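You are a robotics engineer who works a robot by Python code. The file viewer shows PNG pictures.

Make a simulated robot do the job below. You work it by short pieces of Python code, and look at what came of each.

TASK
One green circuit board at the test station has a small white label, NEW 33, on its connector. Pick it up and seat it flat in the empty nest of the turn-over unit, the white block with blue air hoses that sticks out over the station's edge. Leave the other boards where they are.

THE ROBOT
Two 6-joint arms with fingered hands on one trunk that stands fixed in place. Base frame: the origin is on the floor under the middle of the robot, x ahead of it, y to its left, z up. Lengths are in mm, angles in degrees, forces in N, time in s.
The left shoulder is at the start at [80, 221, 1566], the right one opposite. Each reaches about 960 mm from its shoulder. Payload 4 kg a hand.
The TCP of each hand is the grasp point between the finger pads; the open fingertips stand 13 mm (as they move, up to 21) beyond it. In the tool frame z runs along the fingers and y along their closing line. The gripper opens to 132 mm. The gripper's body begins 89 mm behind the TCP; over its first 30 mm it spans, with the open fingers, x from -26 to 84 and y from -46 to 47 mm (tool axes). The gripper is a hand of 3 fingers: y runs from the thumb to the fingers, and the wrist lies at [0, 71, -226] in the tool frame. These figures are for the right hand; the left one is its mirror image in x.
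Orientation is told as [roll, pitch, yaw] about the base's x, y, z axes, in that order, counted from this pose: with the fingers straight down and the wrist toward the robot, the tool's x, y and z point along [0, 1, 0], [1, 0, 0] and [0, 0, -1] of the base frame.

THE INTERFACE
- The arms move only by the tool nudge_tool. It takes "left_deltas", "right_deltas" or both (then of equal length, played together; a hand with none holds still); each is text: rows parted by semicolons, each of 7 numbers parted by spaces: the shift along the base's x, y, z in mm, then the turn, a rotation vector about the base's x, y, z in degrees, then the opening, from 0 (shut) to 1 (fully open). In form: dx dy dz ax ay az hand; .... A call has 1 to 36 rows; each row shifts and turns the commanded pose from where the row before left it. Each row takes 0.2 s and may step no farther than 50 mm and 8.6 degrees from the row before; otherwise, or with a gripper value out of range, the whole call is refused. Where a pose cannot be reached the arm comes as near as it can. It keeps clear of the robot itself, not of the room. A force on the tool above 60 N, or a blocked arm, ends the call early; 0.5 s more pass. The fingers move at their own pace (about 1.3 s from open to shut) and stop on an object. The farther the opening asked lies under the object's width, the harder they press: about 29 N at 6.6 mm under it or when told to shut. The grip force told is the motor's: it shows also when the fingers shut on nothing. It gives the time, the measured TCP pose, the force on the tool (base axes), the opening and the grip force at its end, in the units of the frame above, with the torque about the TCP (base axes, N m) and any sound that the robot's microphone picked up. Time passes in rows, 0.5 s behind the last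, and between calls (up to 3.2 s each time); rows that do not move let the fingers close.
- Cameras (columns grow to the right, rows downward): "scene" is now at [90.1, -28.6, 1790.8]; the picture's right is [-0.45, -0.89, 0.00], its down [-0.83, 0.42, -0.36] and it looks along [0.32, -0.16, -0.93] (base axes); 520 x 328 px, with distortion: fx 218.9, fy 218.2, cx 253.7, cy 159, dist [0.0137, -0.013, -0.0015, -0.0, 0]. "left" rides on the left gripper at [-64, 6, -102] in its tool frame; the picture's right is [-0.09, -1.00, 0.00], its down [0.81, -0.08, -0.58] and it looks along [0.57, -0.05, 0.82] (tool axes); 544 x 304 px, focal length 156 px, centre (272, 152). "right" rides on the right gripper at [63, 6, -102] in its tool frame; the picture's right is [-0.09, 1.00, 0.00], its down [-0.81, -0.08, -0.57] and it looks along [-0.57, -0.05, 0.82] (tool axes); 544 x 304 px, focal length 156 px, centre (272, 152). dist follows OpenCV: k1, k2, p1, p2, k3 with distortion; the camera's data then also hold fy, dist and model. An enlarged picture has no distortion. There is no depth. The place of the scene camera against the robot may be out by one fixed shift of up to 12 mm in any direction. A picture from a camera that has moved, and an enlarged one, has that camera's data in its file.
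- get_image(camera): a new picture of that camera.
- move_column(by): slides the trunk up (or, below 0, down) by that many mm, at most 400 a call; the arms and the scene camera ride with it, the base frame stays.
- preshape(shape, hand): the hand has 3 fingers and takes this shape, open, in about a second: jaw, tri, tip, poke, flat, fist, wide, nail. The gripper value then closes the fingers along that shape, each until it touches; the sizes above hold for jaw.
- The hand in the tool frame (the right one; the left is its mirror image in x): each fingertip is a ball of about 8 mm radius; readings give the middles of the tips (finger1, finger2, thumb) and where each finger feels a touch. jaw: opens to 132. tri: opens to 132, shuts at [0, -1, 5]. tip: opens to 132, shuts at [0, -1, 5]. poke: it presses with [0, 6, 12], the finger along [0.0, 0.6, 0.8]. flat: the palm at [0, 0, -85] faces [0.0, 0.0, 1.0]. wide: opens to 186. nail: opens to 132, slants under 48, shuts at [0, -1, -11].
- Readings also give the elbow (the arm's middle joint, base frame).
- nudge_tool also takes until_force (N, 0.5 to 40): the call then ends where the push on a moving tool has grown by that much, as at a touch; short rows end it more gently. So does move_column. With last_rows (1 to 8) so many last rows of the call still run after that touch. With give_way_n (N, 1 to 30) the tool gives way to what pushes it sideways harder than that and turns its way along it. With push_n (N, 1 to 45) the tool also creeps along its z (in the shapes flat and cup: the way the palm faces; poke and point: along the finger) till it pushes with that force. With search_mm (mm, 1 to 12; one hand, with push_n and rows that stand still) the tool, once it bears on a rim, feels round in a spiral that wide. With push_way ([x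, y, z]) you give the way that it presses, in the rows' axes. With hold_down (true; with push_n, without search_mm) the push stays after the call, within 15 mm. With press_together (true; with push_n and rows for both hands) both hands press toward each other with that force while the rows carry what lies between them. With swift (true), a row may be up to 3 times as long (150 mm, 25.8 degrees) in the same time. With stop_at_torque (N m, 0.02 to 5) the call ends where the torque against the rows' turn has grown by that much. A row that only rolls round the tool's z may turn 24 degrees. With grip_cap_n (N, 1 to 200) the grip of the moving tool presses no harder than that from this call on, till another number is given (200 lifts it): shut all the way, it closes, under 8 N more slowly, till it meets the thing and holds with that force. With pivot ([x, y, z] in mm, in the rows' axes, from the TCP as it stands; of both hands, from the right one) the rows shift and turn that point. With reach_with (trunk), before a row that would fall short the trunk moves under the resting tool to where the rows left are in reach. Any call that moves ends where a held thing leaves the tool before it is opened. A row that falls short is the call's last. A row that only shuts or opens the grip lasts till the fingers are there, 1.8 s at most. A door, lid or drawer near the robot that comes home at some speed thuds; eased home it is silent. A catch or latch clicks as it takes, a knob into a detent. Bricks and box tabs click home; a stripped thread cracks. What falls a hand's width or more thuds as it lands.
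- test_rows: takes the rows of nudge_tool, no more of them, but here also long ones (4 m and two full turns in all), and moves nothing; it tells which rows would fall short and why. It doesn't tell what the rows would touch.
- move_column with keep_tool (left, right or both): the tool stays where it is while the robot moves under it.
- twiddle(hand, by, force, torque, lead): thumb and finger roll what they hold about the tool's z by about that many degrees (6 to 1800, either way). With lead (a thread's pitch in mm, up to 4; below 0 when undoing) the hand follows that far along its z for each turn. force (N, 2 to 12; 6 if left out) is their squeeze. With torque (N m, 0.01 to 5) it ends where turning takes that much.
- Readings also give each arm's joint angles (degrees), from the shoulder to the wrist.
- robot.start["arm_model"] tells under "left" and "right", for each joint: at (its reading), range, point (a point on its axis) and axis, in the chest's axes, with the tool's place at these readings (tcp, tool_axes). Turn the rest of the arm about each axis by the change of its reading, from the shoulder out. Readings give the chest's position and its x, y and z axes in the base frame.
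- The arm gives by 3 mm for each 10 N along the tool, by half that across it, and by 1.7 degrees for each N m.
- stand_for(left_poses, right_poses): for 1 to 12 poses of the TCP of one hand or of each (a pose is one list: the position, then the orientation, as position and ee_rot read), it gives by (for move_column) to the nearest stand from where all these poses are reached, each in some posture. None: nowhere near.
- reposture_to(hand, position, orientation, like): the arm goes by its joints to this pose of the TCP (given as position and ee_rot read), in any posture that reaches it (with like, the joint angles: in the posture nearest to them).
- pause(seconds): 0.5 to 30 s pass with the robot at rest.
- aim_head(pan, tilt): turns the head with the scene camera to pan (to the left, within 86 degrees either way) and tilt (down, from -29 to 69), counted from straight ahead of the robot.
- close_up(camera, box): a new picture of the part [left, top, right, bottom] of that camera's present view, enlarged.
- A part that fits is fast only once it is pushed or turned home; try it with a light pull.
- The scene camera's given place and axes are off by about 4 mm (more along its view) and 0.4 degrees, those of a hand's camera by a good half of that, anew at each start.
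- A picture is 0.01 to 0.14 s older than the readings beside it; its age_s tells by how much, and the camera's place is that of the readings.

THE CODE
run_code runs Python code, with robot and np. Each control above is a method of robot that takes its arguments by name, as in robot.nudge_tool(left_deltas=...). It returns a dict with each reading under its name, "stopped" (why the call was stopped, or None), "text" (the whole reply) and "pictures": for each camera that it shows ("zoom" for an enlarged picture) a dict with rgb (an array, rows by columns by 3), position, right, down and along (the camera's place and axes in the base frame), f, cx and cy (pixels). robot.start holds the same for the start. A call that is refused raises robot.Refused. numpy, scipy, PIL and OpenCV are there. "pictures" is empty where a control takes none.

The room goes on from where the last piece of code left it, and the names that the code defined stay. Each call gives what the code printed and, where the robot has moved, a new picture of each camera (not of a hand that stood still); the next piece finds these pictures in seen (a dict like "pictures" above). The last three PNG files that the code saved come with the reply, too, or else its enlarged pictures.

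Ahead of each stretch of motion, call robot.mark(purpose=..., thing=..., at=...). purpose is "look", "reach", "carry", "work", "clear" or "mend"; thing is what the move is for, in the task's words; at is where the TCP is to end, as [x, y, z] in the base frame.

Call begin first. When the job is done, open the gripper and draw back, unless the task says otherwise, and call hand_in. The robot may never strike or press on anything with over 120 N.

Request:
begin()

```text
The code runs in /workdir/runs/start0.
t: 0.0
left_position: [600.0, 220.2, 944.5]
left_ee_rot: [0.0, 0.0, 0.0]
left_wrist_force: [0.4, 0.0, 0.4]
left_wrist_torque: [-0.04, 0.0, 0.01]
left_opening: 132.1
left_finger_force: 0.2
left_shape: jaw
left_fingertips: [[-12.1, 74.5, 4.4], [12.4, 73.9, 5.1], [-0.1, -74.6, 4.5]]
left_joint angles: [0.0, 39.7, 0.0, 34.5, 0.0, -114.1, 0.0]
left_elbow: [346.6, 221.3, 1301.0]
right_position: [535.5, -443.3, 944.7]
right_ee_rot: [0.0, 0.1, 0.1]
right_wrist_force: [-1.3, 0.0, 0.5]
right_wrist_torque: [0.0, -0.01, -0.02]
right_opening: 131.6
right_finger_force: 0.1
right_shape: jaw
right_fingertips: [[11.6, 73.8, 5.5], [-11.8, 73.8, 5.1], [0.0, -74.5, 3.9]]
right_joint angles: [23.0, 33.7, 0.0, 45.3, -16.1, -115.7, -25.2]
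right_elbow: [299.6, -312.2, 1276.1]
trunk travel left (down, up): [-819.0, 21.0]
chest position: [5.4, -0.3, 1566.5]
chest axes: [[1.0, 0.0002, -0.0034], [-0.0002, 1.0, 0.0006], [0.0034, -0.0006, 1.0]]
head pan, tilt: [-27.0, 68.8]
at 0 s; pictures: scene, right, left
```

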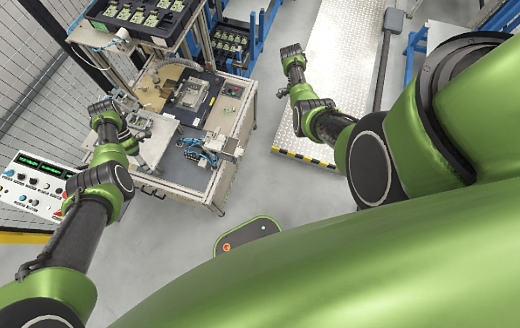

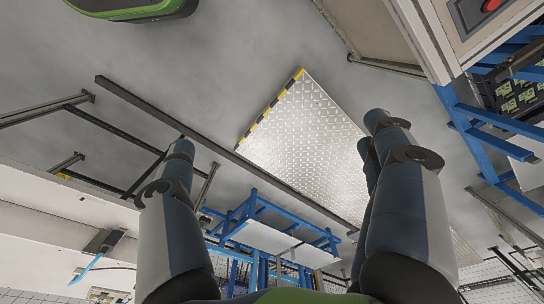

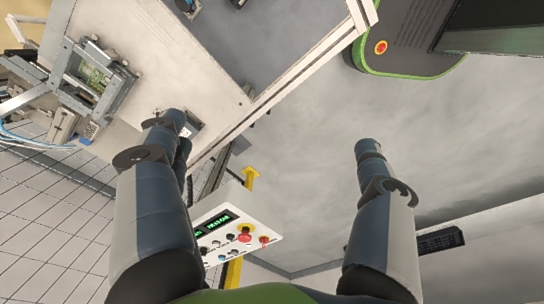

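```python
import json
print(robot.start.keys())
for k,v in robot.start['pictures'].items():
    print(k,{a:b for a,b in v.items() if a!='rgb'})
print(robot.start['arm_model'])
r=robot.close_up(camera='scene',box=[60,0,280,140])
r=robot.close_up(camera='scene',box=[110,50,270,220])
r=robot.close_up(camera='scene',box=[160,110,260,190])
```

```text
dict_keys(['stopped', 'text', 't', 'left_position', 'left_ee_rot', 'left_wrist_force', 'left_wrist_torque', 'left_opening', 'left_finger_force', 'left_shape', 'left_fingertips', 'left_joint angles', 'left_elbow', 'right_position', 'right_ee_rot', 'right_wrist_force', 'right_wrist_torque', 'right_opening', 'right_finger_force', 'right_shape', 'right_fingertips', 'right_joint angles', 'right_elbow', 'trunk travel left (down, up)', 'chest position', 'chest axes', 'head pan, tilt', 'pictures', 'arm_model'])
scene {'position': array([  90.1,  -28.6, 1790.8]), 'right': array([-0.4532, -0.8914,  0.001 ]), 'down': array([-0.8321,  0.4226, -0.3593]), 'along': array([ 0.3199, -0.1636, -0.9332]), 'f': 218.9, 'cx': 253.7, 'cy': 159.0, 'fy': 218.2, 'dist': array([ 0.0137, -0.013 , -0.0015, -0.    ,  0.    ]), 'model': 'radial', 'age_s': 0.042}
right {'position': array([ 541.4, -378.4, 1047. ]), 'right': array([ 0.9957, -0.0921, -0.0017]), 'down': array([-0.0744, -0.8142,  0.5757]), 'along': array([-0.0543, -0.5731, -0.8177]), 'f': 155.5, 'cx': 272.0, 'cy': 152.0, 'age_s': 0.045}
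left {'position': array([ 605.8,  155.5, 1046.9]), 'right': array([-9.958e-01, -9.200e-02, -6.000e-04]), 'down': array([-0.0756,  0.8145,  0.5752]), 'along': array([-0.0524,  0.5728, -0.818 ]), 'f': 155.5, 'cx': 272.0, 'cy': 152.0, 'age_s': 0.043}
{'left': {'at': [0.0, 39.66, 0.0, 34.52, 0.0, -114.06, 0.01], 'range': [[-107.0, 107.0], [-66.0, 124.0], [0.0, 0.0], [2.0, 147.0], [-164.0, 164.0], [-115.0, 115.0], [-172.0, 172.0]], 'point': [[74.4, 221.9, 103.9], [74.7, 221.8, 0.3], [146.8, 221.7, -86.1], [344.2, 221.6, -263.3], [439.3, 221.6, -329.3], [663.3, 221.6, -392.0], [618.6, 221.5, -445.8]], 'axis': [[-0.0034, 0.0006, 1.0], [0.0, -1.0, 0.0006], [0.0, 0.0, 0.0], [0.0, -1.0, 0.0006], [-0.963, 0.0001, 0.2694], [0.0001, -1.0, 0.0007], [0.6385, 0.0005, 0.7696]], 'slides': [False, False, False, False, False, False, False], 'tcp': [593.8, 221.4, -618.0], 'tool_axes': [[-0.0002, 1.0, -0.0006], [1.0, 0.0002, 0.0056], [0.0056, -0.0006, -1.0]]}, 'right': {'at': [22.99, 33.72, 0.0, 45.3, -16.14, -115.67, -25.19], 'range': [[-107.0, 107.0], [-66.0, 124.0], [0.0, 0.0], [2.0, 147.0], [-164.0, 164.0], [-115.0, 115.0], [-172.0, 172.0]], 'point': [[74.4, -219.8, 104.1], [74.7, -219.9, 0.5], [132.5, -244.3, -92.8], [296.4, -313.7, -289.5], [388.8, -352.9, -347.3], [599.2, -442.1, -390.8], [554.5, -442.1, -444.7]], 'axis': [[0.0034, -0.0006, -1.0], [-0.3906, -0.9206, -0.0007], [0.0, 0.0, 0.0], [-0.3906, -0.9206, -0.0007], [0.9043, -0.3836, -0.1872], [-0.3274, -0.9048, 0.2723], [-0.6385, -0.0005, -0.7696]], 'slides': [False, False, False, False, False, False, False], 'tcp': [529.7, -442.2, -616.8], 'tool_axes': [[-0.0001, 1.0, -0.0006], [1.0, 0.0001, 0.0055], [0.0055, -0.0006, -1.0]]}}
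at 0 s; pictures: 002_zoom.png, 003_zoom.png, 004_zoom.png
```

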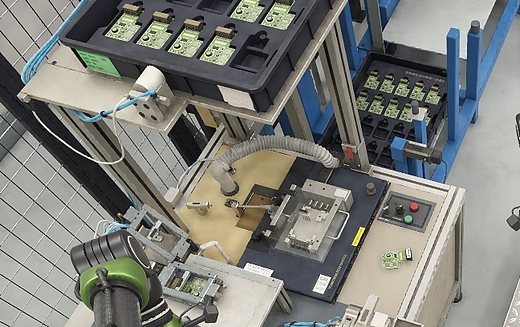

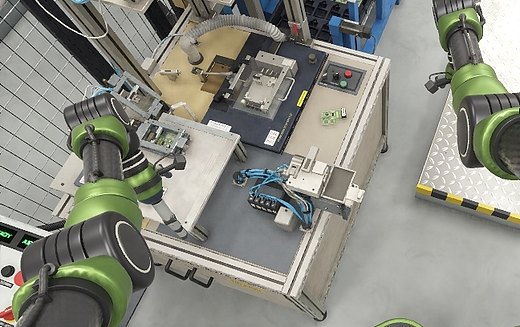

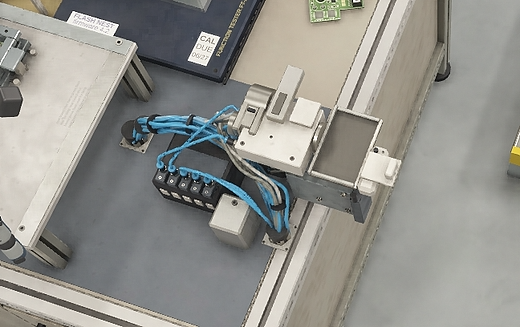

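```python
Z={}
Z['b']=robot.close_up(camera='scene',box=[210,95,250,121])['pictures']['zoom']
Z['n']=robot.close_up(camera='scene',box=[195,120,255,172])['pictures']['zoom']
Z['all']=robot.close_up(camera='scene',box=[170,70,270,170])['pictures']['zoom']
for k,v in Z.items(): print(k,v['rgb'].shape,{a:b for a,b in v.items() if a!='rgb'})
```

```text
b (327, 520, 3) {'position': array([  90.1,  -28.6, 1790.8]), 'right': array([-0.4532, -0.8914,  0.001 ]), 'down': array([-0.8321,  0.4226, -0.3593]), 'along': array([ 0.3199, -0.1636, -0.9332]), 'f': 2754.2, 'cx': 557.2, 'cy': 805.8, 'age_s': 0.042}
n (327, 520, 3) {'position': array([  90.1,  -28.6, 1790.8]), 'right': array([-0.4532, -0.8914,  0.001 ]), 'down': array([-0.8321,  0.4226, -0.3593]), 'along': array([ 0.3199, -0.1636, -0.9332]), 'f': 1374.8, 'cx': 440.0, 'cy': 245.3, 'age_s': 0.042}
all (327, 520, 3) {'position': array([  90.1,  -28.6, 1790.8]), 'right': array([-0.4532, -0.8914,  0.001 ]), 'down': array([-0.8321,  0.4226, -0.3593]), 'along': array([ 0.3199, -0.1636, -0.9332]), 'f': 716.7, 'cx': 370.0, 'cy': 291.1, 'age_s': 0.042}
at 0 s; pictures: 005_zoom.png, 006_zoom.png, 007_zoom.png
```

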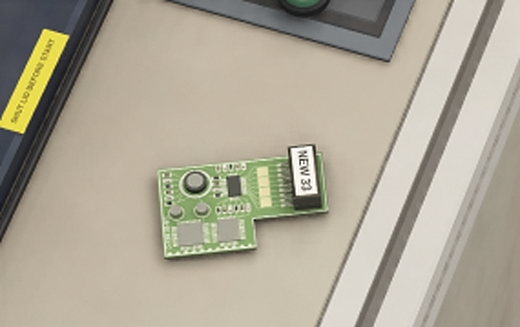

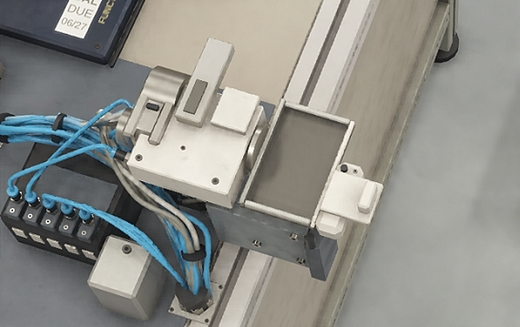

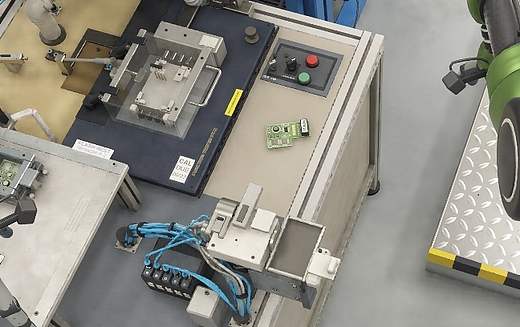

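```python
Z['r1']=robot.close_up(camera='right',box=[380,0,544,100])['pictures']['zoom']
Z['l1']=robot.close_up(camera='left',box=[130,0,400,160])['pictures']['zoom']
Z['l2']=robot.close_up(camera='left',box=[0,10,220,160])['pictures']['zoom']
for k,v in Z.items(): print(k,v['rgb'].shape,{a:b for a,b in v.items() if a!='rgb'})
```

```text
b (327, 520, 3) {'position': array([  90.1,  -28.6, 1790.8]), 'right': array([-0.4532, -0.8914,  0.001 ]), 'down': array([-0.8321,  0.4226, -0.3593]), 'along': array([ 0.3199, -0.1636, -0.9332]), 'f': 2754.2, 'cx': 557.2, 'cy': 805.8, 'age_s': 0.042}
n (327, 520, 3) {'position': array([  90.1,  -28.6, 1790.8]), 'right': array([-0.4532, -0.8914,  0.001 ]), 'down': array([-0.8321,  0.4226, -0.3593]), 'along': array([ 0.3199, -0.1636, -0.9332]), 'f': 1374.8, 'cx': 440.0, 'cy': 245.3, 'age_s': 0.042}
all (327, 520, 3) {'position': array([  90.1,  -28.6, 1790.8]), 'right': array([-0.4532, -0.8914,  0.001 ]), 'down': array([-0.8321,  0.4226, -0.3593]), 'along': array([ 0.3199, -0.1636, -0.9332]), 'f': 716.7, 'cx': 370.0, 'cy': 291.1, 'age_s': 0.042}
r1 (304, 544, 3) {'position': array([ 541.4, -378.4, 1047. ]), 'right': array([ 0.9957, -0.0921, -0.0017]), 'down': array([-0.0744, -0.8142,  0.5757]), 'along': array([-0.0543, -0.5731, -0.8177]), 'f': 472.8, 'cx': -282.9, 'cy': 462.1, 'age_s': 0.045}
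l1 (304, 544, 3) {'position': array([ 605.8,  155.5, 1046.9]), 'right': array([-9.958e-01, -9.200e-02, -6.000e-04]), 'down': array([-0.0756,  0.8145,  0.5752]), 'along': array([-0.0524,  0.5728, -0.818 ]), 'f': 295.5, 'cx': 285.3, 'cy': 288.8, 'age_s': 0.043}
l2 (304, 544, 3) {'position': array([ 605.8,  155.5, 1046.9]), 'right': array([-9.958e-01, -9.200e-02, -6.000e-04]), 'down': array([-0.0756,  0.8145,  0.5752]), 'along': array([-0.0524,  0.5728, -0.818 ]), 'f': 315.2, 'cx': 551.3, 'cy': 287.8, 'age_s': 0.043}
at 0 s; pictures: 008_zoom.png, 009_zoom.png, 010_zoom.png
```

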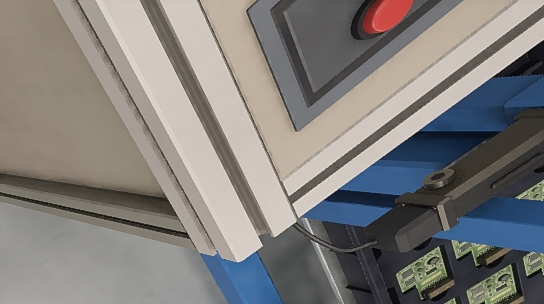

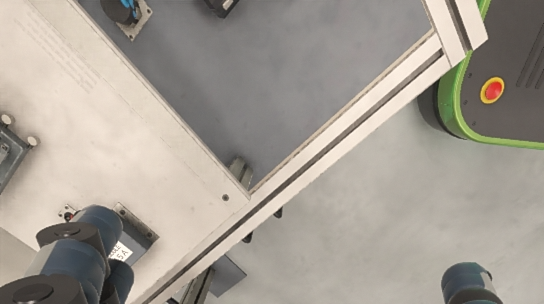

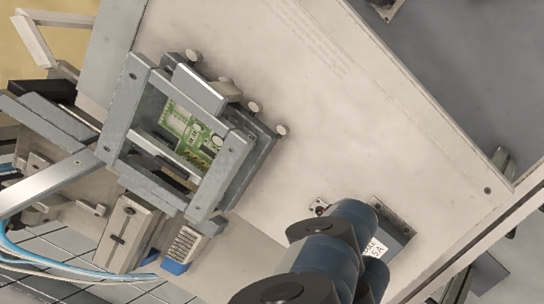

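```python
from PIL import Image, ImageDraw
import cv2
def ray(p,u,v):
    if 'dist' in p:
        K=np.array([[p['f'],0,p['cx']],[0,p.get('fy',p['f']),p['cy']],[0,0,1]])
        x,y=cv2.undistortPoints(np.array([[[u,v]]],float),K,np.array(p['dist'],float))[0,0]
    else:
        x=(u-p['cx'])/p['f'];y=(v-p['cy'])/p.get('fy',p['f'])
    d=x*np.array(p['right'])+y*np.array(p['down'])+np.array(p['along'])
    return np.array(p['position'],float),d/np.linalg.norm(d)
def onz(p,u,v,z):
    o,d=ray(p,u,v);return o+d*(z-o[2])/d[2]
def tri(*obs):
    A=np.zeros((3,3));b=np.zeros(3);R=[]
    for p,u,v in obs:
        o,d=ray(p,u,v);M=np.eye(3)-np.outer(d,d);A+=M;b+=M@o;R.append((o,M))
    X=np.linalg.solve(A,b)
    return X.round(1),[round(float(np.linalg.norm(M@(X-o))),1) for o,M in R]
def proj(p,X):
    d=np.array(X,float)-p['position'];z=d@p['along']
    return np.array([p['cx']+p['f']*(d@p['right'])/z,p['cy']+p.get('fy',p['f'])*(d@p['down'])/z])
def show(p,name,s=2,box=None,pts=()):
    im=Image.fromarray(p['rgb'].astype(np.uint8))
    if box is None: box=(0,0,im.width,im.height)
    im=im.crop(box).resize((int((box[2]-box[0])*s),int((box[3]-box[1])*s)),Image.BICUBIC)
    d=ImageDraw.Draw(im)
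    for u,v in pts:
        x=(u+.5-box[0])*s;y=(v+.5-box[1])*s
        d.line([x-5,y,x+5,y],fill='red');d.line([x,y-5,x,y+5],fill='red')
    im.save(name)
Z['c']=robot.close_up(camera='scene',box=[212,72,268,107])['pictures']['zoom']
Z['d']=robot.close_up(camera='scene',box=[150,160,240,222])['pictures']['zoom']
Z['e']=robot.close_up(camera='scene',box=[140,115,210,170])['pictures']['zoom']
```

```text
at 0 s; pictures: 011_zoom.png, 012_zoom.png, 013_zoom.png
```

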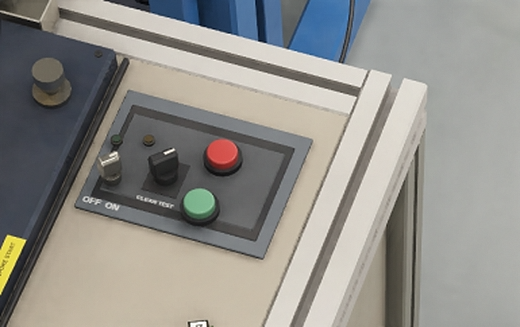

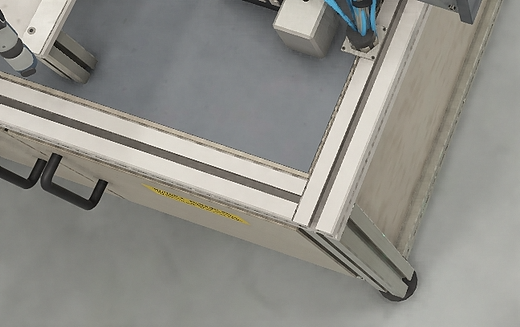

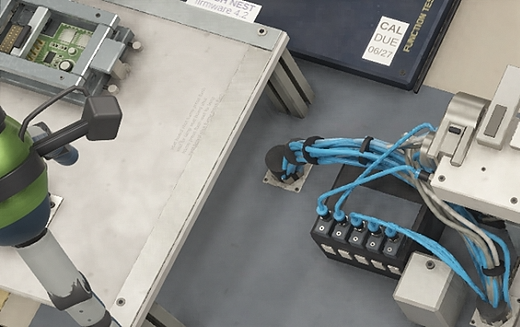

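```python
print('plate corner',tri((Z['c'],312,139),(Z['r1'],297,131)))
print('inner corner',tri((Z['c'],350,116),(Z['r1'],281,181)))
print('outer corner',tri((Z['c'],427,84),(Z['r1'],236,262)))
print('near inner corner',tri((Z['d'],309,175),(Z['l1'],435,30)))
print('screw',tri((Z['e'],121,301),(Z['l1'],225,197)))
print('hose base',tri((Z['e'],298,193),(Z['l1'],160,39)),tri((Z['e'],263,181),(Z['l1'],160,39)))
```

```text
plate corner (array([ 973.5, -419.2,  613. ]), [0.4, 0.4])
inner corner (array([ 977.4, -451.6,  615.9]), [0.8, 0.8])
outer corner (array([ 979.3, -513.6,  612.4]), [0.5, 0.5])
near inner corner (array([440.5,  93.9, 602.9]), [1.4, 1.4])
screw (array([663.8, 269.3, 717.9]), [2.0, 2.0])
hose base (array([770.4, 121.2, 567.8]), [7.8, 7.8]) (array([727.9, 129.9, 692.3]), [6.1, 6.1])
at 0 s; pictures: none, as the robot has not moved
```

```python
for n,(u,v) in dict(TL=(159,170),BL=(165,258),BM=(255,249),notch=(253,218),BR=(328,211),TR=(323,152)).items():
    print(n,onz(Z['b'],u,v,613).round(1))
for n,(u,v) in dict(cTL=(289,146),cTR=(314,144),cBR=(319,197),cBL=(294,199)).items():
    print(n,onz(Z['b'],u,v,623).round(1))
for z in (700,750,800,850):
    print(z,[onz(Z['n'],u,v,z).round(0).tolist() for u,v in [(282,102),(353,123),(312,224),(242,203)]])
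# table edge direction
a=onz(Z['c'],350,116,610);b=onz(Z['d'],309,175,610);print(a,b,np.degrees(np.arctan2(*(a-b)[1::-1])))
Z['n2']=robot.close_up(camera='scene',box=[212,132,252,170])['pictures']['zoom']
show(Z['n2'],'n2.png',2)
show(Z['b'],'b2.png',4,box=(130,120,360,280))
```

```text
TL [ 889.9 -211.8  613. ]
BL [ 841.6 -193.6  613. ]
BM [ 826.1 -235.5  613. ]
notch [ 842.9 -242.2  613. ]
BR [ 829.7 -277.3  613. ]
TR [ 862.3 -289.9  613. ]
cTL [ 866.6 -274.   623. ]
cTR [ 862.1 -285.7  623. ]
cBR [ 832.8 -274.7  623. ]
cBL [ 837.3 -263.1  623. ]
700 [[649.0, -157.0, 700.0], [602.0, -204.0, 700.0], [531.0, -131.0, 700.0], [576.0, -86.0, 700.0]]
750 [[623.0, -151.0, 750.0], [578.0, -196.0, 750.0], [511.0, -126.0, 750.0], [554.0, -83.0, 750.0]]
800 [[597.0, -145.0, 800.0], [555.0, -188.0, 800.0], [491.0, -122.0, 800.0], [531.0, -80.0, 800.0]]
850 [[572.0, -139.0, 850.0], [531.0, -180.0, 850.0], [470.0, -117.0, 850.0], [509.0, -78.0, 850.0]]
[ 981.12164652 -453.0251986   610.        ] [437.97384372  94.46542938 610.        ] -45.228145489352954
at 0 s; pictures: n2.png, b2.png
```

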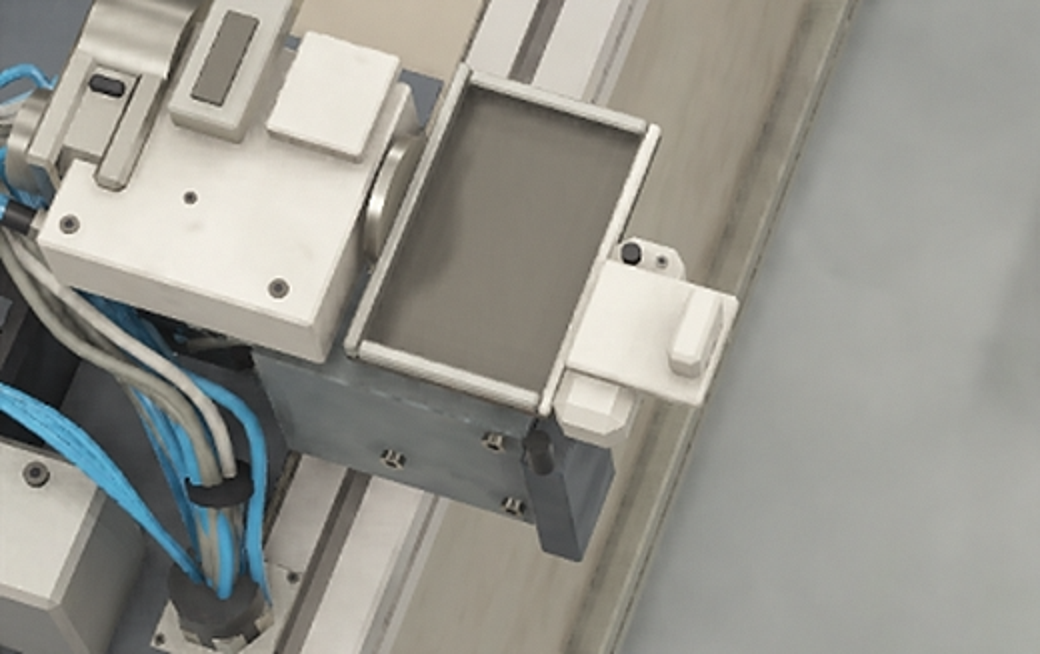

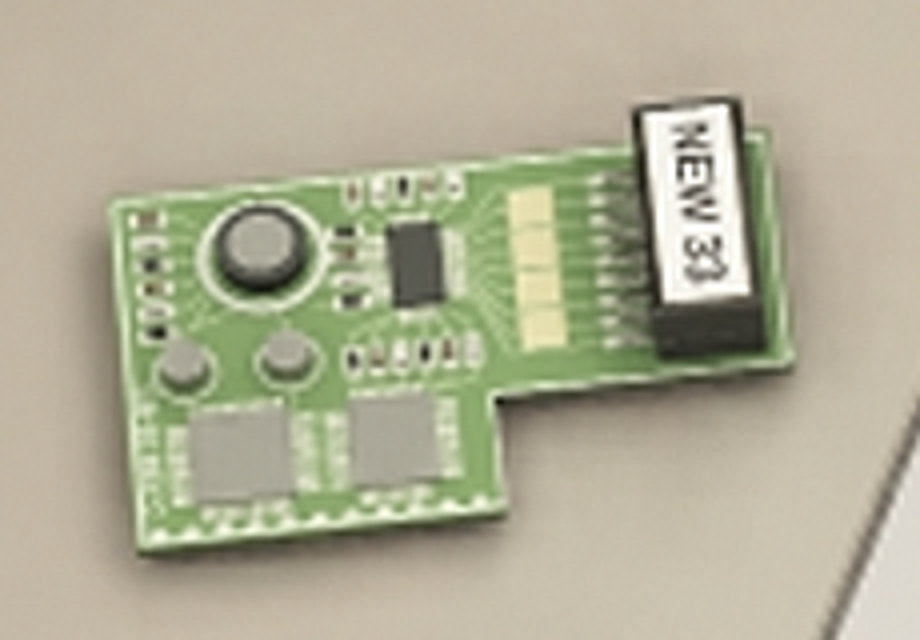

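```python
from scipy.spatial.transform import Rotation as Rot
from scipy.optimize import least_squares
AM=robot.start['arm_model']
R0=np.array([[0,1,0],[1,0,0],[0,0,-1.]]).T
CH0=np.array(robot.start['chest position']);CA=np.array(robot.start['chest axes']).T
def rpy2R(r): return Rot.from_euler('xyz',r,degrees=True).as_matrix()@R0
def R2rpy(R): return Rot.from_matrix(R@R0.T).as_euler('xyz',degrees=True)
def fk(h,q,dz=0):
    m=AM[h];R=np.eye(3);t=np.zeros(3);P=[]
    for i in range(7):
        p=np.array(m['point'][i]);a=np.array(m['axis'][i])
        P.append(R@p+t)
        if np.linalg.norm(a)<.5: continue
        Ri=Rot.from_rotvec(a/np.linalg.norm(a)*np.radians(q[i]-m['at'][i])).as_matrix()
        t=R@(p-Ri@p)+t;R=R@Ri
    c=CH0+[0,0,dz]
    return CA@(R@np.array(m['tcp'])+t)+c, CA@R@np.array(m['tool_axes']).T, [CA@p+c for p in P]
IDX=[0,1,3,4,5,6]
def ik(h,pos,R,dz,q0):
    rg=np.array(AM[h]['range'])[IDX]
    def f(x):
        q=np.zeros(7);q[IDX]=x;p,Rr,_=fk(h,q,dz)
        return np.r_[p-pos,200*Rot.from_matrix(Rr@R.T).as_rotvec()]
    s=least_squares(f,np.clip(np.array(q0,float)[IDX],rg[:,0]+.01,rg[:,1]-.01),bounds=(rg[:,0],rg[:,1]),max_nfev=60)
    q=np.zeros(7);q[IDX]=s.x
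    return q,np.linalg.norm(s.fun)
qR0=robot.start['right_joint angles'];qL0=robot.start['left_joint angles']
print(fk('right',qR0)[:2],fk('left',qL0)[0])
def grasp_R(yaw,tilt,pitch=0):
    # closing line heading yaw; tilt about tool y; pitch about tool x
    return rpy2R([0,0,yaw])@Rot.from_euler('y',tilt,degrees=True).as_matrix()@Rot.from_euler('x',pitch,degrees=True).as_matrix()
seeds=[qR0,[0,60,0,40,0,-60,0],[0,60,0,40,60,-60,-120],[0,60,0,40,-60,-60,120],[0,60,0,40,90,60,60],[0,60,0,40,-90,60,-60]]
def allik(h,pos,R,dz):
    out=[]
    for s in seeds:
        q,e=ik(h,pos,R,dz,s)
        if e<1 and not any(np.abs(q-o).max()<3 for o in out): out.append(q)
    return out
G=np.array([849,-274,628.])
for yaw,tilts in [(70.5,[20,30,40,50]),(-109.5,[-20,-30,-40,-50])]:
  for t in tilts:
    for sgn in (1,-1):
      R=grasp_R(yaw,t*sgn)
      if R[0,2]<0: continue
      for dz in (-450,-520,-600):
        s=allik('right',G,R,dz)
        print(yaw,t*sgn,dz,'z',R[:,2].round(2),'x',R[:,0].round(2),[q.round(0).tolist() for q in s])
```

```text
(array([ 532.80714245, -441.80241643,  947.47263458]), array([[ 1.47005121e-05,  1.00001969e+00,  1.57273061e-03],
       [ 9.99999832e-01, -2.16938569e-05,  1.05058207e-03],
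       [ 1.05046986e-03,  1.57265082e-03, -1.00001948e+00]])) [597.20560741 221.57372011 946.93728978]
70.5 -20 -450 z [ 0.32 -0.11 -0.94] x [-0.89  0.31 -0.34] []
70.5 -20 -520 z [ 0.32 -0.11 -0.94] x [-0.89  0.31 -0.34] []
70.5 -20 -600 z [ 0.32 -0.11 -0.94] x [-0.89  0.31 -0.34] []
70.5 -30 -450 z [ 0.47 -0.17 -0.87] x [-0.82  0.29 -0.5 ] []
70.5 -30 -520 z [ 0.47 -0.17 -0.87] x [-0.82  0.29 -0.5 ] []
70.5 -30 -600 z [ 0.47 -0.17 -0.87] x [-0.82  0.29 -0.5 ] [[-4.0, 60.0, 0.0, 38.0, -48.0, -90.0, -59.0], [-4.0, 60.0, 0.0, 38.0, 132.0, 90.0, 121.0]]
70.5 -40 -450 z [ 0.61 -0.21 -0.77] x [-0.72  0.26 -0.64] []
70.5 -40 -520 z [ 0.61 -0.21 -0.77] x [-0.72  0.26 -0.64] [[-5.0, 51.0, 0.0, 38.0, -53.0, -79.0, -44.0], [-5.0, 51.0, 0.0, 38.0, 127.0, 79.0, 136.0]]
70.5 -40 -600 z [ 0.61 -0.21 -0.77] x [-0.72  0.26 -0.64] [[-5.0, 51.0, 0.0, 51.0, -52.0, -88.0, -55.0], [-5.0, 51.0, 0.0, 51.0, 128.0, 88.0, 125.0]]
70.5 -50 -450 z [ 0.72 -0.26 -0.64] x [-0.61  0.21 -0.77] [[-6.0, 54.0, 0.0, 16.0, -66.0, -66.0, -18.0], [-6.0, 54.0, 0.0, 16.0, 114.0, 66.0, 162.0]]
70.5 -50 -520 z [ 0.72 -0.26 -0.64] x [-0.61  0.21 -0.77] [[-6.0, 45.0, 0.0, 46.0, -59.0, -76.0, -37.0], [-6.0, 45.0, 0.0, 46.0, 121.0, 76.0, 143.0]]
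70.5 -50 -600 z [ 0.72 -0.26 -0.64] x [-0.61  0.21 -0.77] [[-6.0, 45.0, 0.0, 59.0, -57.0, -83.0, -49.0], [-6.0, 45.0, 0.0, 59.0, 123.0, 83.0, 131.0]]
-109.5 20 -450 z [ 0.32 -0.11 -0.94] x [ 0.89 -0.31  0.34] []
-109.5 20 -520 z [ 0.32 -0.11 -0.94] x [ 0.89 -0.31  0.34] [[8.0, 58.0, 0.0, 32.0, 39.0, -67.0, 86.0], [8.0, 58.0, 0.0, 32.0, -141.0, 67.0, -94.0]]
-109.5 20 -600 z [ 0.32 -0.11 -0.94] x [ 0.89 -0.31  0.34] [[8.0, 58.0, 0.0, 45.0, 36.0, -78.0, 94.0], [8.0, 58.0, 0.0, 45.0, -144.0, 78.0, -85.0]]
-109.5 30 -450 z [ 0.47 -0.17 -0.87] x [ 0.82 -0.29  0.5 ] [[7.0, 49.0, 0.0, 34.0, 42.0, -54.0, 75.0], [7.0, 49.0, 0.0, 34.0, -138.0, 54.0, -105.0]]
-109.5 30 -520 z [ 0.47 -0.17 -0.87] x [ 0.82 -0.29  0.5 ] [[7.0, 47.0, 0.0, 50.0, 37.0, -65.0, 85.0], [7.0, 47.0, 0.0, 50.0, -143.0, 65.0, -95.0]]
-109.5 30 -600 z [ 0.47 -0.17 -0.87] x [ 0.82 -0.29  0.5 ] [[7.0, 49.0, 0.0, 60.0, 35.0, -74.0, 92.0], [7.0, 49.0, 0.0, 60.0, -145.0, 74.0, -88.0]]
-109.5 40 -450 z [ 0.61 -0.21 -0.77] x [ 0.72 -0.26  0.64] [[7.0, 41.0, 0.0, 46.0, 43.0, -49.0, 70.0], [7.0, 41.0, 0.0, 46.0, -137.0, 49.0, -110.0]]
-109.5 40 -520 z [ 0.61 -0.21 -0.77] x [ 0.72 -0.26  0.64] [[7.0, 40.0, 0.0, 60.0, 37.0, -59.0, 80.0], [7.0, 40.0, 0.0, 60.0, -143.0, 59.0, -100.0]]
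-109.5 40 -600 z [ 0.61 -0.21 -0.77] x [ 0.72 -0.26  0.64] [[7.0, 42.0, 0.0, 69.0, 34.0, -68.0, 87.0], [7.0, 42.0, 0.0, 69.0, -146.0, 68.0, -93.0]]
-109.5 50 -450 z [ 0.72 -0.26 -0.64] x [ 0.61 -0.21  0.77] [[6.0, 35.0, 0.0, 51.0, 48.0, -42.0, 61.0], [6.0, 35.0, 0.0, 51.0, -132.0, 42.0, -119.0]]
-109.5 50 -520 z [ 0.72 -0.26 -0.64] x [ 0.61 -0.21  0.77] [[6.0, 34.0, 0.0, 65.0, 39.0, -51.0, 72.0], [6.0, 34.0, 0.0, 65.0, -141.0, 51.0, -108.0]]
-109.5 50 -600 z [ 0.72 -0.26 -0.64] x [ 0.61 -0.21  0.77] [[6.0, 36.0, 0.0, 75.0, 34.0, -60.0, 81.0], [6.0, 36.0, 0.0, 75.0, -146.0, 60.0, -99.0]]
at 0 s; pictures: none, as the robot has not moved
```

```python
Z['p']=robot.close_up(camera='scene',box=[0,140,130,240])['pictures']['zoom']
Z['lp']=robot.close_up(camera='left',box=[170,160,320,280])['pictures']['zoom']
Z['sh']=robot.close_up(camera='scene',box=[40,0,220,130])['pictures']['zoom']
```

```text
at 0 s; pictures: 015_zoom.png, 016_zoom.png, 017_zoom.png
```

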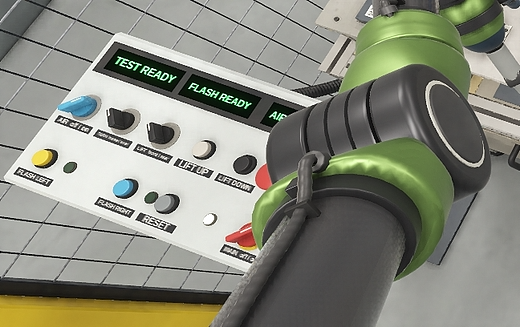

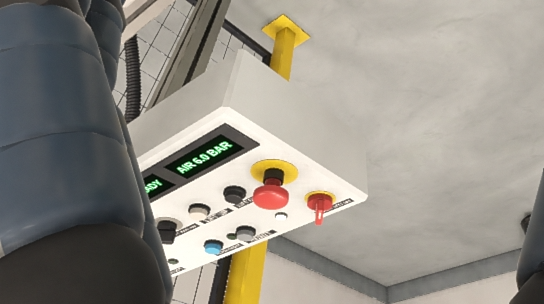

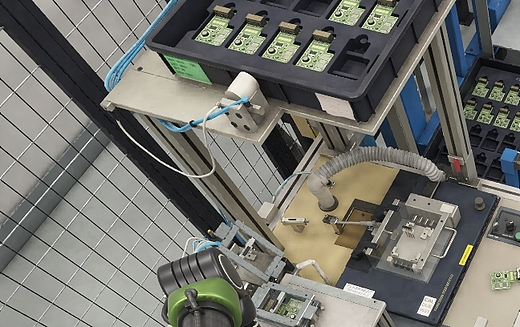

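```python
print('blue btn',tri((Z['p'],123,187),(Z['lp'],212,247)))
print('liftup',tri((Z['p'],202,149),(Z['lp'],197,211)))
print('white',tri((Z['p'],209,218),(Z['lp'],281,216)))
for z in (1000,1100,1200,1300):
    print(z,[onz(Z['sh'],u,v,z).round(0).tolist() for u,v in [(103,103),(262,141),(375,133)]])
print('post foot',onz(Z['sh'],470,180,612))
# left arm options
for pos,pitch in [((560,220,1000),-80),((600,220,1050),-70),((520,240,1050),-85),((600,220,1100),-60)]:
    q=qL0
    print(pos,pitch)
    for dz in (0,-200,-300,-400,-580):
        q,e=ik('left',np.array(pos,float),rpy2R([0,pitch,0]),dz,q)
        P=fk('left',q,dz)[2]
        print('  ',dz,q.round(0),round(e,1),'elbow',P[3].round(0),'wrist',P[5].round(0))
```

```text
blue btn (array([734. , 819.7, 802. ]), [1.5, 1.5])
liftup (array([743.5, 715.3, 799.4]), [0.7, 0.7])
white (array([634.9, 719.5, 800.3]), [2.2, 2.2])
1000 [[1330.0, 367.0, 1000.0], [1093.0, 116.0, 1000.0], [1015.0, -82.0, 1000.0]]
1100 [[1173.0, 317.0, 1100.0], [966.0, 97.0, 1100.0], [898.0, -75.0, 1100.0]]
1200 [[1016.0, 267.0, 1200.0], [839.0, 79.0, 1200.0], [781.0, -69.0, 1200.0]]
1300 [[859.0, 217.0, 1300.0], [712.0, 61.0, 1300.0], [664.0, -62.0, 1300.0]]
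post foot [1190.08635142 -282.8943001   612.        ]
(560, 220, 1000) -80
   0 [ -0. -15.   0.  97.  -0. -42.   0.] 0.0 elbow [  17.  222. 1195.] wrist [ 350.  220. 1109.]
   -200 [ -0. -14.   0. 130.  -0. -76.   0.] 0.0 elbow [ 26. 222. 994.] wrist [ 350.  220. 1109.]
   -300 [ -0.  -5.   0. 141.  -0. -96.   0.] 0.0 elbow [ 85. 221. 890.] wrist [ 350.  220. 1109.]
   -400 [  -0.    9.    0.  147.   -0. -115.    0.] 6.3 elbow [179. 221. 803.] wrist [ 350.  220. 1101.]
   -580 [  -0.   27.    0.  147.   -1. -115.    0.] 78.9 elbow [285. 220. 670.] wrist [ 358.  219. 1007.]
(600, 220, 1050) -70
   0 [ -0.  -8.   0. 105.  -0. -67.   0.] 0.0 elbow [  68.  222. 1190.] wrist [ 412.  220. 1194.]
   -200 [  -0.    2.    0.  130.   -0. -102.    0.] 0.0 elbow [132. 221. 993.] wrist [ 412.  220. 1194.]
   -300 [  -0.   12.    0.  136.   -0. -115.    0.] 12.4 elbow [194. 221. 907.] wrist [ 406.  220. 1178.]
   -400 [  -0.   18.    0.  141.   -0. -115.    0.] 51.9 elbow [232. 221. 822.] wrist [ 393.  220. 1126.]
   -580 [  -0.   36.    0.  139.   -0. -115.    0.] 116.2 elbow [331. 220. 706.] wrist [ 398.  220. 1043.]
(520, 240, 1050) -85
   0 [  5. -24.   0. 109.   5. -40.  -7.] 0.0 elbow [ -35.  212. 1208.] wrist [ 301.  240. 1140.]
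   -200 [  5. -20.   0. 140.   3. -75.  -4.] 0.0 elbow [ -12.  214. 1001.] wrist [ 301.  240. 1140.]
   -300 [  6.  -8.   0. 147.   5. -93.  -4.] 22.2 elbow [ 67. 220. 890.] wrist [ 318.  245. 1124.]
   -400 [   8.   14.    0.  147.   10. -115.   -3.] 55.5 elbow [204. 239. 811.] wrist [ 352.  261. 1121.]
   -580 [  15.   33.    0.  147.   25. -115.    3.] 100.2 elbow [311. 283. 695.] wrist [ 345.  292. 1037.]
(600, 220, 1100) -60
   0 [ -0.  -2.   0. 112.  -0. -90.   0.] 0.0 elbow [ 106.  221. 1191.] wrist [ 440.  220. 1274.]
   -200 [  -0.   10.    0.  131.   -0. -115.    0.] 23.9 elbow [ 181.  221. 1003.] wrist [ 425.  220. 1246.]
   -300 [  -0.   14.    0.  137.   -0. -115.    0.] 64.0 elbow [210. 221. 913.] wrist [ 406.  220. 1196.]
   -400 [  -0.   22.    0.  140.   -0. -115.    0.] 102.6 elbow [255. 221. 833.] wrist [ 399.  220. 1145.]
   -580 [  -1.   42.    0.  135.   -1. -115.   -0.] 162.7 elbow [361. 219. 736.] wrist [ 416.  218. 1076.]
at 0 s; pictures: none, as the robot has not moved
```

```python
S0=robot.start['pictures']
print('base estop',tri((S0['scene'],226,247),(S0['left'],380,47)))
print('panel corner',onz(Z['lp'],367,197,800),onz(Z['lp'],228,107,800))
print('floor plate',onz(S0['left'],240,143,0),'yellow',onz(S0['left'],250,175,0))
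qg=[8,58,0,45,36,-78,94]
for t in (10,12,15,18):
    for dz in (-520,-560,-600,-650):
        q,e=ik('right',G,grasp_R(-109.5,t),dz,qg);P=fk('right',q,dz)[2]
        print('pick',t,dz,q.round(0),round(e,1),'elbow',P[3].round(0),'wrist',P[5].round(0))
for yaw,pos in ((-45,(590,-160,775)),(-225,(530,-120,775))):
  for dz in (-100,-200,-250,-300,-400):
    for up in (0,80):
        q,e=ik('right',np.array(pos)+[0,0,up],grasp_R(yaw,15),dz,qg if yaw<-100 else [0,30,0,60,20,-100,30]);P=fk('right',q,dz)[2]
        print('place',yaw,dz,up,q.round(0),round(e,1),'elbow',P[3].round(0),'wrist',P[5].round(0))
```

```text
base estop (array([150.8, 134.9, 257.8]), [6.5, 6.5])
panel corner [526.26605947 656.29825491 800.        ] [686.76923408 492.34266272 800.        ]
floor plate [798.77909451 825.32360464   0.        ] yellow [ 716.23160565 1164.47387338    0.        ]
pick 10 -520 [  8.  68.   0.  12.  41. -65.  84.] 15.2 elbow [ 439. -274.  944.] wrist [ 766. -322.  850.]
pick 10 -560 [  9.  72.   0.  12.  40. -69.  87.] 8.4 elbow [ 444. -275.  925.] wrist [ 776. -325.  850.]
pick 10 -600 [  9.  75.   0.  12.  39. -72.  90.] 3.2 elbow [ 448. -276.  906.] wrist [ 784. -327.  850.]
pick 10 -650 [  9.  75.   0.  20.  38. -79.  95.] 0.0 elbow [ 448. -276.  858.] wrist [ 788. -328.  850.]
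pick 12 -520 [  8.  68.   0.  12.  41. -64.  83.] 10.4 elbow [ 439. -273.  943.] wrist [ 766. -321.  849.]
pick 12 -560 [  8.  72.   0.  12.  40. -68.  86.] 3.5 elbow [ 444. -274.  924.] wrist [ 776. -324.  848.]
pick 12 -600 [  9.  70.   0.  22.  38. -75.  92.] 0.0 elbow [ 442. -274.  875.] wrist [ 781. -325.  849.]
pick 12 -650 [  9.  70.   0.  30.  37. -82.  97.] 0.0 elbow [ 442. -274.  825.] wrist [ 781. -325.  849.]
pick 15 -520 [  8.  68.   0.  12.  41. -63.  82.] 3.4 elbow [ 438. -272.  942.] wrist [ 765. -320.  846.]
pick 15 -560 [  8.  65.   0.  26.  39. -72.  89.] 0.0 elbow [ 432. -272.  880.] wrist [ 770. -321.  846.]
pick 15 -600 [  8.  64.   0.  34.  37. -78.  94.] 0.0 elbow [ 430. -271.  836.] wrist [ 770. -321.  846.]
pick 15 -650 [  8.  66.   0.  39.  37. -83.  98.] 0.0 elbow [ 433. -272.  796.] wrist [ 770. -321.  846.]
pick 18 -520 [  8.  61.   0.  26.  40. -66.  85.] 0.0 elbow [ 424. -269.  900.] wrist [ 760. -317.  843.]
pick 18 -560 [  8.  59.   0.  36.  38. -73.  91.] 0.0 elbow [ 419. -269.  849.] wrist [ 760. -317.  843.]
pick 18 -600 [  8.  60.   0.  41.  37. -78.  95.] 0.0 elbow [ 420. -269.  812.] wrist [ 760. -317.  843.]
pick 18 -650 [  8.  62.   0.  46.  36. -83.  98.] 0.0 elbow [ 426. -270.  775.] wrist [ 760. -317.  843.]
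place -45 -100 0 [  3.  30.   0.  38.  35. -92.  30.] 0.0 elbow [ 298. -233. 1159.] wrist [ 599. -251.  993.]
place -45 -100 80 [   3.   23.    0.   63.   37. -107.   40.] 0.0 elbow [ 261. -231. 1136.] wrist [ 599. -251. 1073.]
place -45 -200 0 [   3.   22.    0.   67.   38. -110.   43.] 0.0 elbow [ 258. -231. 1034.] wrist [ 599. -251.  993.]
place -45 -200 80 [   3.   20.    0.   83.   41. -115.   53.] 20.2 elbow [ 243. -229. 1027.] wrist [ 585. -247. 1064.]
place -45 -250 0 [   3.   21.    0.   77.   40. -115.   49.] 6.4 elbow [ 251. -230.  981.] wrist [ 595. -250.  990.]
place -45 -250 80 [   3.   18.    0.   92.   44. -115.   59.] 41.0 elbow [ 234. -228.  973.] wrist [ 568. -244. 1054.]
place -45 -300 0 [   3.   19.    0.   86.   43. -115.   55.] 28.8 elbow [ 239. -228.  925.] wrist [ 578. -245.  980.]
place -45 -300 80 [   3.   18.    0.   99.   48. -115.   65.] 59.6 elbow [ 232. -228.  922.] wrist [ 553. -244. 1043.]
place -45 -400 0 [   3.   18.    0.  102.   49. -115.   68.] 66.5 elbow [ 233. -228.  822.] wrist [ 548. -246.  958.]
place -45 -400 80 [   4.   21.    0.  109.   57. -115.   78.] 91.4 elbow [ 248. -233.  829.] wrist [ 534. -256. 1020.]
place -225 -100 0 [  3.   0.   0.  71.  27. -25. 172.] 192.2 elbow [ 119. -222. 1092.] wrist [ 428. -239.  942.]
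place -225 -100 80 [  4.  -4.   0.  92.  18. -43. 172.] 204.3 elbow [  93. -221. 1090.] wrist [ 433. -242. 1041.]
place -225 -200 0 [  3.  -4.   0.  96.  16. -48. 172.] 206.6 elbow [  94. -221.  990.] wrist [ 437. -239.  967.]
place -225 -200 80 [ -8.   8.   0. 105.  -9. -82. 172.] 210.3 elbow [ 171. -207. 1001.] wrist [ 497. -161. 1100.]
place -225 -250 0 [ -1.   1.   0. 104.   5. -65. 172.] 210.7 elbow [ 123. -219.  942.] wrist [ 463. -213.  992.]
place -225 -250 80 [ -17.   17.    0.  106.  -28. -100.  172.] 201.4 elbow [ 218. -179.  968.] wrist [ 513.  -90. 1120.]
place -225 -300 0 [-12.  12.   0. 105. -18. -91. 172.] 207.9 elbow [ 195. -195.  909.] wrist [ 509. -126. 1032.]
place -225 -300 80 [ -21.   22.    0.  108.  -40. -110.  172.] 185.2 elbow [ 244. -158.  933.] wrist [ 511.  -55. 1124.]
place -225 -400 0 [ -22.   24.    0.  109.  -44. -113.  172.] 177.3 elbow [ 253. -150.  839.] wrist [ 509.  -46. 1043.]
place -225 -400 80 [ -25.   28.    0.  113.  -54. -115.  172.] 144.7 elbow [ 272. -130.  855.] wrist [ 492.  -26. 1099.]
at 0 s; pictures: none, as the robot has not moved
```

```python
from scipy.spatial.transform import Slerp
from scipy.interpolate import CubicSpline
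def path(p0,R0_,wps,n=None,step=42,astep=7.5,ease=True):
    # wps: list of (pos,R); returns list of poses
    P=[np.array(p0,float)]+[np.array(w[0],float) for w in wps]
    Rs=Rot.from_matrix([R0_]+[w[1] for w in wps])
    L=[max(np.linalg.norm(P[i+1]-P[i])/step,np.degrees((Rs[i+1]*Rs[i].inv()).magnitude())/astep,1e-3) for i in range(len(wps))]
    s=np.r_[0,np.cumsum(L)]
    if n is None: n=int(np.ceil(s[-1]))+(2 if ease else 0)
    w=np.ones(n)
    if ease and n>=4: w[0]=w[-1]=.4;w[1]=w[-2]=.8
    t=np.minimum(np.cumsum(w)/w.sum()*s[-1],s[-1])
    sl=Slerp(s,Rs)
    pos=np.array([np.interp(t,s,[p[k] for p in P]) for k in range(3)]).T
    return [(pos[i],sl(t[i]).as_matrix()) for i in range(n)]
def rows(p0,R0_,poses,g):
    out=[];p=np.array(p0,float);R=R0_
    gs=np.broadcast_to(g,(len(poses),))
    for (q,Q),gg in zip(poses,gs):
        rv=np.degrees(Rot.from_matrix(Q@R.T).as_rotvec())
        out.append(' '.join('%.3f'%x for x in [*(q-p),*rv,gg]));p=q;R=Q
    return '; '.join(out)
def pose(r,h): return np.array(r[h+'_position'],float),rpy2R(r[h+'_ee_rot'])
st=robot.start
pR,RR=pose(st,'right');pL,RL=pose(st,'left')
RG=grasp_R(-109.5,15)
H1=np.array([625,-280,940.])
PR=path(pR,RR,[(H1,RG)]);n=len(PR)
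PL=path(pL,RL,[((420,400,960),rpy2R([0,-25,28]))],n=n)
rr=rows(pR,RR,PR,1);rl=rows(pL,RL,PL,1)
print(n,robot.test_rows(left_deltas=rl,right_deltas=rr)['text'])
q=qR0
for p,R in PR:
    q,e=ik('right',p,R,0,q);print(q.round(0),round(e,1))
for dz in (-100,-200,-250,-300,-350):
    q,e=ik('right',H1,RG,dz,q);print(dz,q.round(0),round(e,1))
q,e=ik('left',*PL[-1],-560,qL0);print(q.round(0),e,[x.round(0) for x in fk('left',q,-560)[2]])
```

```text
17 left hand would fall short: row 2, 3, 4, 5, 6, 7, 8, 9, 10, 11, 12, 13, 14, 15, 16, 17 (row 2: joint 5 at its end (1 is at the shoulder); short by 12.0 mm and 2.0 degrees; another posture of the arm reaches the last pose; with reach_with the robot looks for a place from which the rows are in reach)
right hand would fall short: row 2 (row 2: joint 5 at its end (1 is at the shoulder); short by 5.0 mm and 3.0 degrees; another posture of the arm reaches the last pose; with reach_with the robot looks for a place from which the rows are in reach)
left fingertips at the last pose, as now bent (base frame): [[485.0, 423.0, 988.0], [473.0, 444.0, 988.0], [359.0, 370.0, 926.0]]
right fingertips at the last pose, as now bent (base frame): [[611.0, -353.0, 940.0], [589.0, -346.0, 934.0], [650.0, -209.0, 938.0]]
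[  23.   35.    0.   42.  -14. -115.  -22.] 0.0
[  23.   36.    0.   41.   -9. -115.  -16.] 1.1
[  23.   36.    0.   41.   -4. -115.   -9.] 2.1
[  23.   35.    0.   42.    2. -115.   -1.] 1.9
[  23.   34.    0.   45.    8. -115.    6.] 0.3
[  23.   33.    0.   47.   13. -114.   14.] 0.0
[  22.   31.    0.   49.   18. -112.   21.] 0.0
[  22.   30.    0.   52.   23. -110.   29.] 0.0
[  22.   28.    0.   54.   27. -107.   36.] 0.0
[  21.   26.    0.   57.   31. -104.   43.] 0.0
[  20.   24.    0.   60.   34. -100.   50.] 0.0
[ 19.  23.   0.  62.  37. -95.  56.] 0.0
[ 18.  21.   0.  65.  39. -90.  62.] 0.0
[ 17.  19.   0.  67.  40. -85.  69.] 0.0
[ 15.  18.   0.  69.  41. -79.  75.] 0.0
[ 14.  16.   0.  70.  41. -74.  80.] 0.0
[ 13.  16.   0.  71.  40. -72.  83.] 0.0
-100 [ 13.  15.   0.  88.  38. -85.  94.] 0.0
-200 [ 13.  19.   0.  99.  38. -97. 104.] 0.0
-250 [  13.   23.    0.  104.   39. -103.  108.] 0.0
-300 [  13.   27.    0.  107.   40. -108.  113.] 0.0
-350 [  13.   32.    0.  108.   42. -113.  118.] 0.0
[  22.  100.    0.    2.    5. -115.   33.] 363.4558009719535 [array([  80.,  222., 1110.]), array([  80.,  221., 1007.]), array([ 183.,  263., 1027.]), array([ 416.,  356., 1112.]), array([ 523.,  399., 1099.]), array([ 733.,  484., 1149.]), array([ 721.,  473., 1081.])]
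at 0 s; pictures: scene
```

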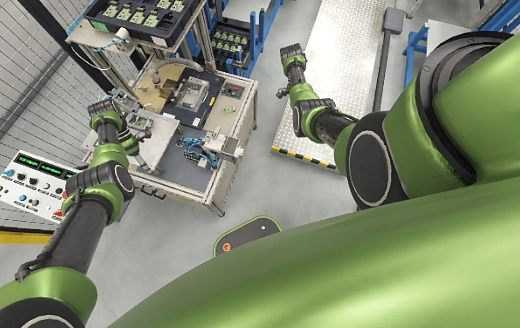

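```python
q=qL0
for p,R in PL:
    q,e=ik('left',p,R,0,q);print(q.round(0),round(e,1))
for tgt,pitch,yaw in [((420,400,900),-10,28),((420,400,930),-35,28),((400,400,880),0,28)]:
    PL2=path(pL,RL,[(tgt,rpy2R([0,pitch,yaw]))],n=17)
    print(tgt,pitch,robot.test_rows(left_deltas=rows(pL,RL,PL2,1))['text'][:330])
    q=qL0
    for p,R in PL2[::4]:
        q,e=ik('left',p,R,0,q);print(q.round(0),round(e,1))
```

```text
[   0.   38.    0.   36.    0. -114.    0.] 0.0
[   1.   36.    0.   41.    0. -115.    1.] 6.0
[   3.   32.    0.   47.    0. -115.    2.] 14.3
[   4.   27.    0.   55.    0. -115.    2.] 20.2
[   5.   21.    0.   64.    0. -115.    3.] 22.9
[   7.   17.    0.   71.    0. -115.    3.] 23.4
[   8.   14.    0.   76.    0. -115.    3.] 22.6
[  10.   11.    0.   80.    0. -115.    3.] 20.8
[  12.    9.    0.   84.   -0. -115.    4.] 18.4
[  14.    6.    0.   87.   -0. -115.    3.] 15.5
[  16.    4.    0.   90.   -0. -115.    3.] 12.2
[  18.    3.    0.   93.   -0. -115.    3.] 8.6
[  20.    1.    0.   95.   -0. -115.    3.] 4.8
[  22.   -0.    0.   97.   -0. -115.    2.] 0.8
[  25.   -2.    0.   99.   -0. -114.    1.] 0.0
[  27.   -4.    0.  101.    0. -113.    1.] 0.0
[  28.   -4.    0.  102.    0. -112.    0.] 0.0
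(420, 400, 900) -10 left hand would fall short: row 2, 3, 4, 5, 6, 7, 8, 9, 10, 11, 12, 13, 14, 16 (row 2: joint 5 at its end (1 is at the shoulder); short by 7.0 mm and 1.0 degrees; no clear posture reaches the last pose from here; it does with the tool turned by [14.0, -4.0, 2.0] degrees about the base axes; with reach_with the robot looks for a 
[   0.   39.    0.   35.    0. -114.    0.] 0.0
[   6.   28.    0.   50.    1. -115.    2.] 15.7
[  12.   16.    0.   68.    1. -115.    3.] 18.4
[  20.    9.    0.   76.    1. -115.    2.] 11.3
[  28.    6.    0.   80.    0. -115.    0.] 2.8
(420, 400, 930) -35 left hand would fall short: row 2, 3, 4, 5, 6, 7, 8, 9, 10, 12 (row 2: joint 5 at its end (1 is at the shoulder); short by 11.0 mm and 2.0 degrees; another posture of the arm reaches the last pose; with reach_with the robot looks for a place from which the rows are in reach)
left fingertips at the last pose, as now bent (base fr
[   0.   38.    0.   37.    0. -114.    0.] 0.0
[   5.   20.    0.   67.   -0. -115.    3.] 11.4
[  11.    8.    0.   84.   -1. -113.    4.] 0.0
[  19.   -3.    0.   95.   -1. -105.    3.] 0.0
[ 28. -10.   0. 101.   0. -95.   0.] 0.0
(400, 400, 880) 0 left hand would fall short: row 2, 3, 4, 5, 6, 7, 8, 9, 10, 11, 12, 13, 14, 16 (row 2: joint 5 at its end (1 is at the shoulder); short by 6.0 mm and 1.0 degrees; no clear posture reaches the last pose from here; it does with the tool turned by [14.0, -4.0, 0.0] degrees about the base axes; with reach_with the robot looks for a 
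[   0.   40.    0.   34.    0. -114.    0.] 0.0
[   6.   32.    0.   43.    1. -115.    2.] 14.9
[  13.   21.    0.   57.    1. -115.    2.] 23.9
[  21.   13.    0.   66.    1. -115.    1.] 22.4
[  29.   10.    0.   68.   -1. -115.   -1.] 17.4
at 0 s; pictures: scene
```

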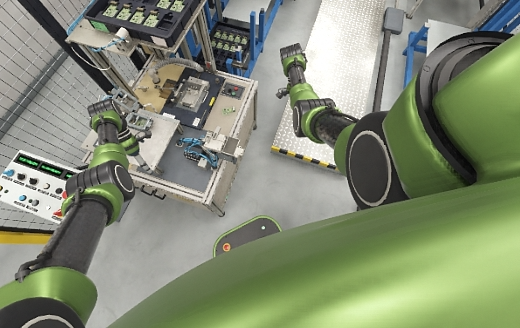

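```python
def jpath(h,q0,q1,n,dz,p0,R0_,pend=None,Rend=None):
    w=np.ones(n);w[0]=w[-1]=.4;w[1]=w[-2]=.8;t=np.cumsum(w)/w.sum()
    q0=np.array(q0,float);q1=np.array(q1,float)
    pa,Ra,_=fk(h,q0,dz);pb,Rb,_=fk(h,q1,dz)
    oa=p0-pa;ob=(pend-pb) if pend is not None else oa
    out=[]
    for s in t:
        p,R,_=fk(h,q0+(q1-q0)*s,dz)
        out.append((p+oa*(1-s)+ob*s,Rot.from_matrix(R).as_matrix()))
    if Rend is not None: out[-1]=(out[-1][0],Rend)
    return out
qH,e=ik('right',H1,RG,0,qg)
qLp=[30,-3,0,92,0,-100,0]
n=18
PR=jpath('right',qR0,qH,n,0,pR,RR,H1,RG);PL=jpath('left',qL0,qLp,n,0,pL,RL)
print(PL[-1][0],R2rpy(PL[-1][1]),[x.round(0) for x in fk('left',qLp,-560)[2]])
print(np.array([p for p,_ in PR]).round(0).tolist());print(np.array([p for p,_ in PL]).round(0).tolist())
rr=rows(pR,RR,PR,1);rl=rows(pL,RL,PL,1)
print(robot.test_rows(left_deltas=rl,right_deltas=rr)['text'])
print(max(np.linalg.norm([float(x) for x in r.split()[3:6]]) for r in rr.split(';')))
```

```text
[435.36937274 423.67866647 912.11791341] [-7.53284918e-03 -2.90060636e+01  3.00171279e+01] [array([  80.,  222., 1110.]), array([  80.,  221., 1007.]), array([ 75., 218., 894.]), array([ 96., 231., 630.]), array([190., 285., 590.]), array([391., 401., 586.]), array([380., 395., 518.])]
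[[541.0, -442.0, 942.0], [552.0, -438.0, 938.0], [565.0, -433.0, 933.0], [577.0, -427.0, 930.0], [588.0, -421.0, 928.0], [598.0, -414.0, 927.0], [606.0, -407.0, 926.0], [612.0, -399.0, 926.0], [618.0, -390.0, 926.0], [622.0, -381.0, 927.0], [625.0, -371.0, 928.0], [627.0, -359.0, 929.0], [628.0, -346.0, 930.0], [628.0, -333.0, 931.0], [627.0, -317.0, 933.0], [626.0, -301.0, 936.0], [626.0, -287.0, 938.0], [625.0, -280.0, 940.0]]
[[599.0, 227.0, 941.0], [596.0, 240.0, 934.0], [591.0, 256.0, 926.0], [585.0, 272.0, 919.0], [578.0, 287.0, 912.0], [570.0, 302.0, 907.0], [562.0, 316.0, 903.0], [552.0, 330.0, 899.0], [542.0, 343.0, 896.0], [531.0, 356.0, 895.0], [519.0, 367.0, 894.0], [507.0, 379.0, 894.0], [494.0, 389.0, 896.0], [481.0, 398.0, 898.0], [467.0, 407.0, 901.0], [453.0, 415.0, 906.0], [441.0, 421.0, 910.0], [435.0, 424.0, 912.0]]
every row is in reach
left fingertips at the last pose, as now bent (base frame): [[498.0, 448.0, 945.0], [486.0, 468.0, 945.0], [379.0, 393.0, 873.0]]
right fingertips at the last pose, as now bent (base frame): [[611.0, -354.0, 940.0], [590.0, -346.0, 934.0], [650.0, -209.0, 938.0]]
7.997820328064391
at 0 s; pictures: scene
```

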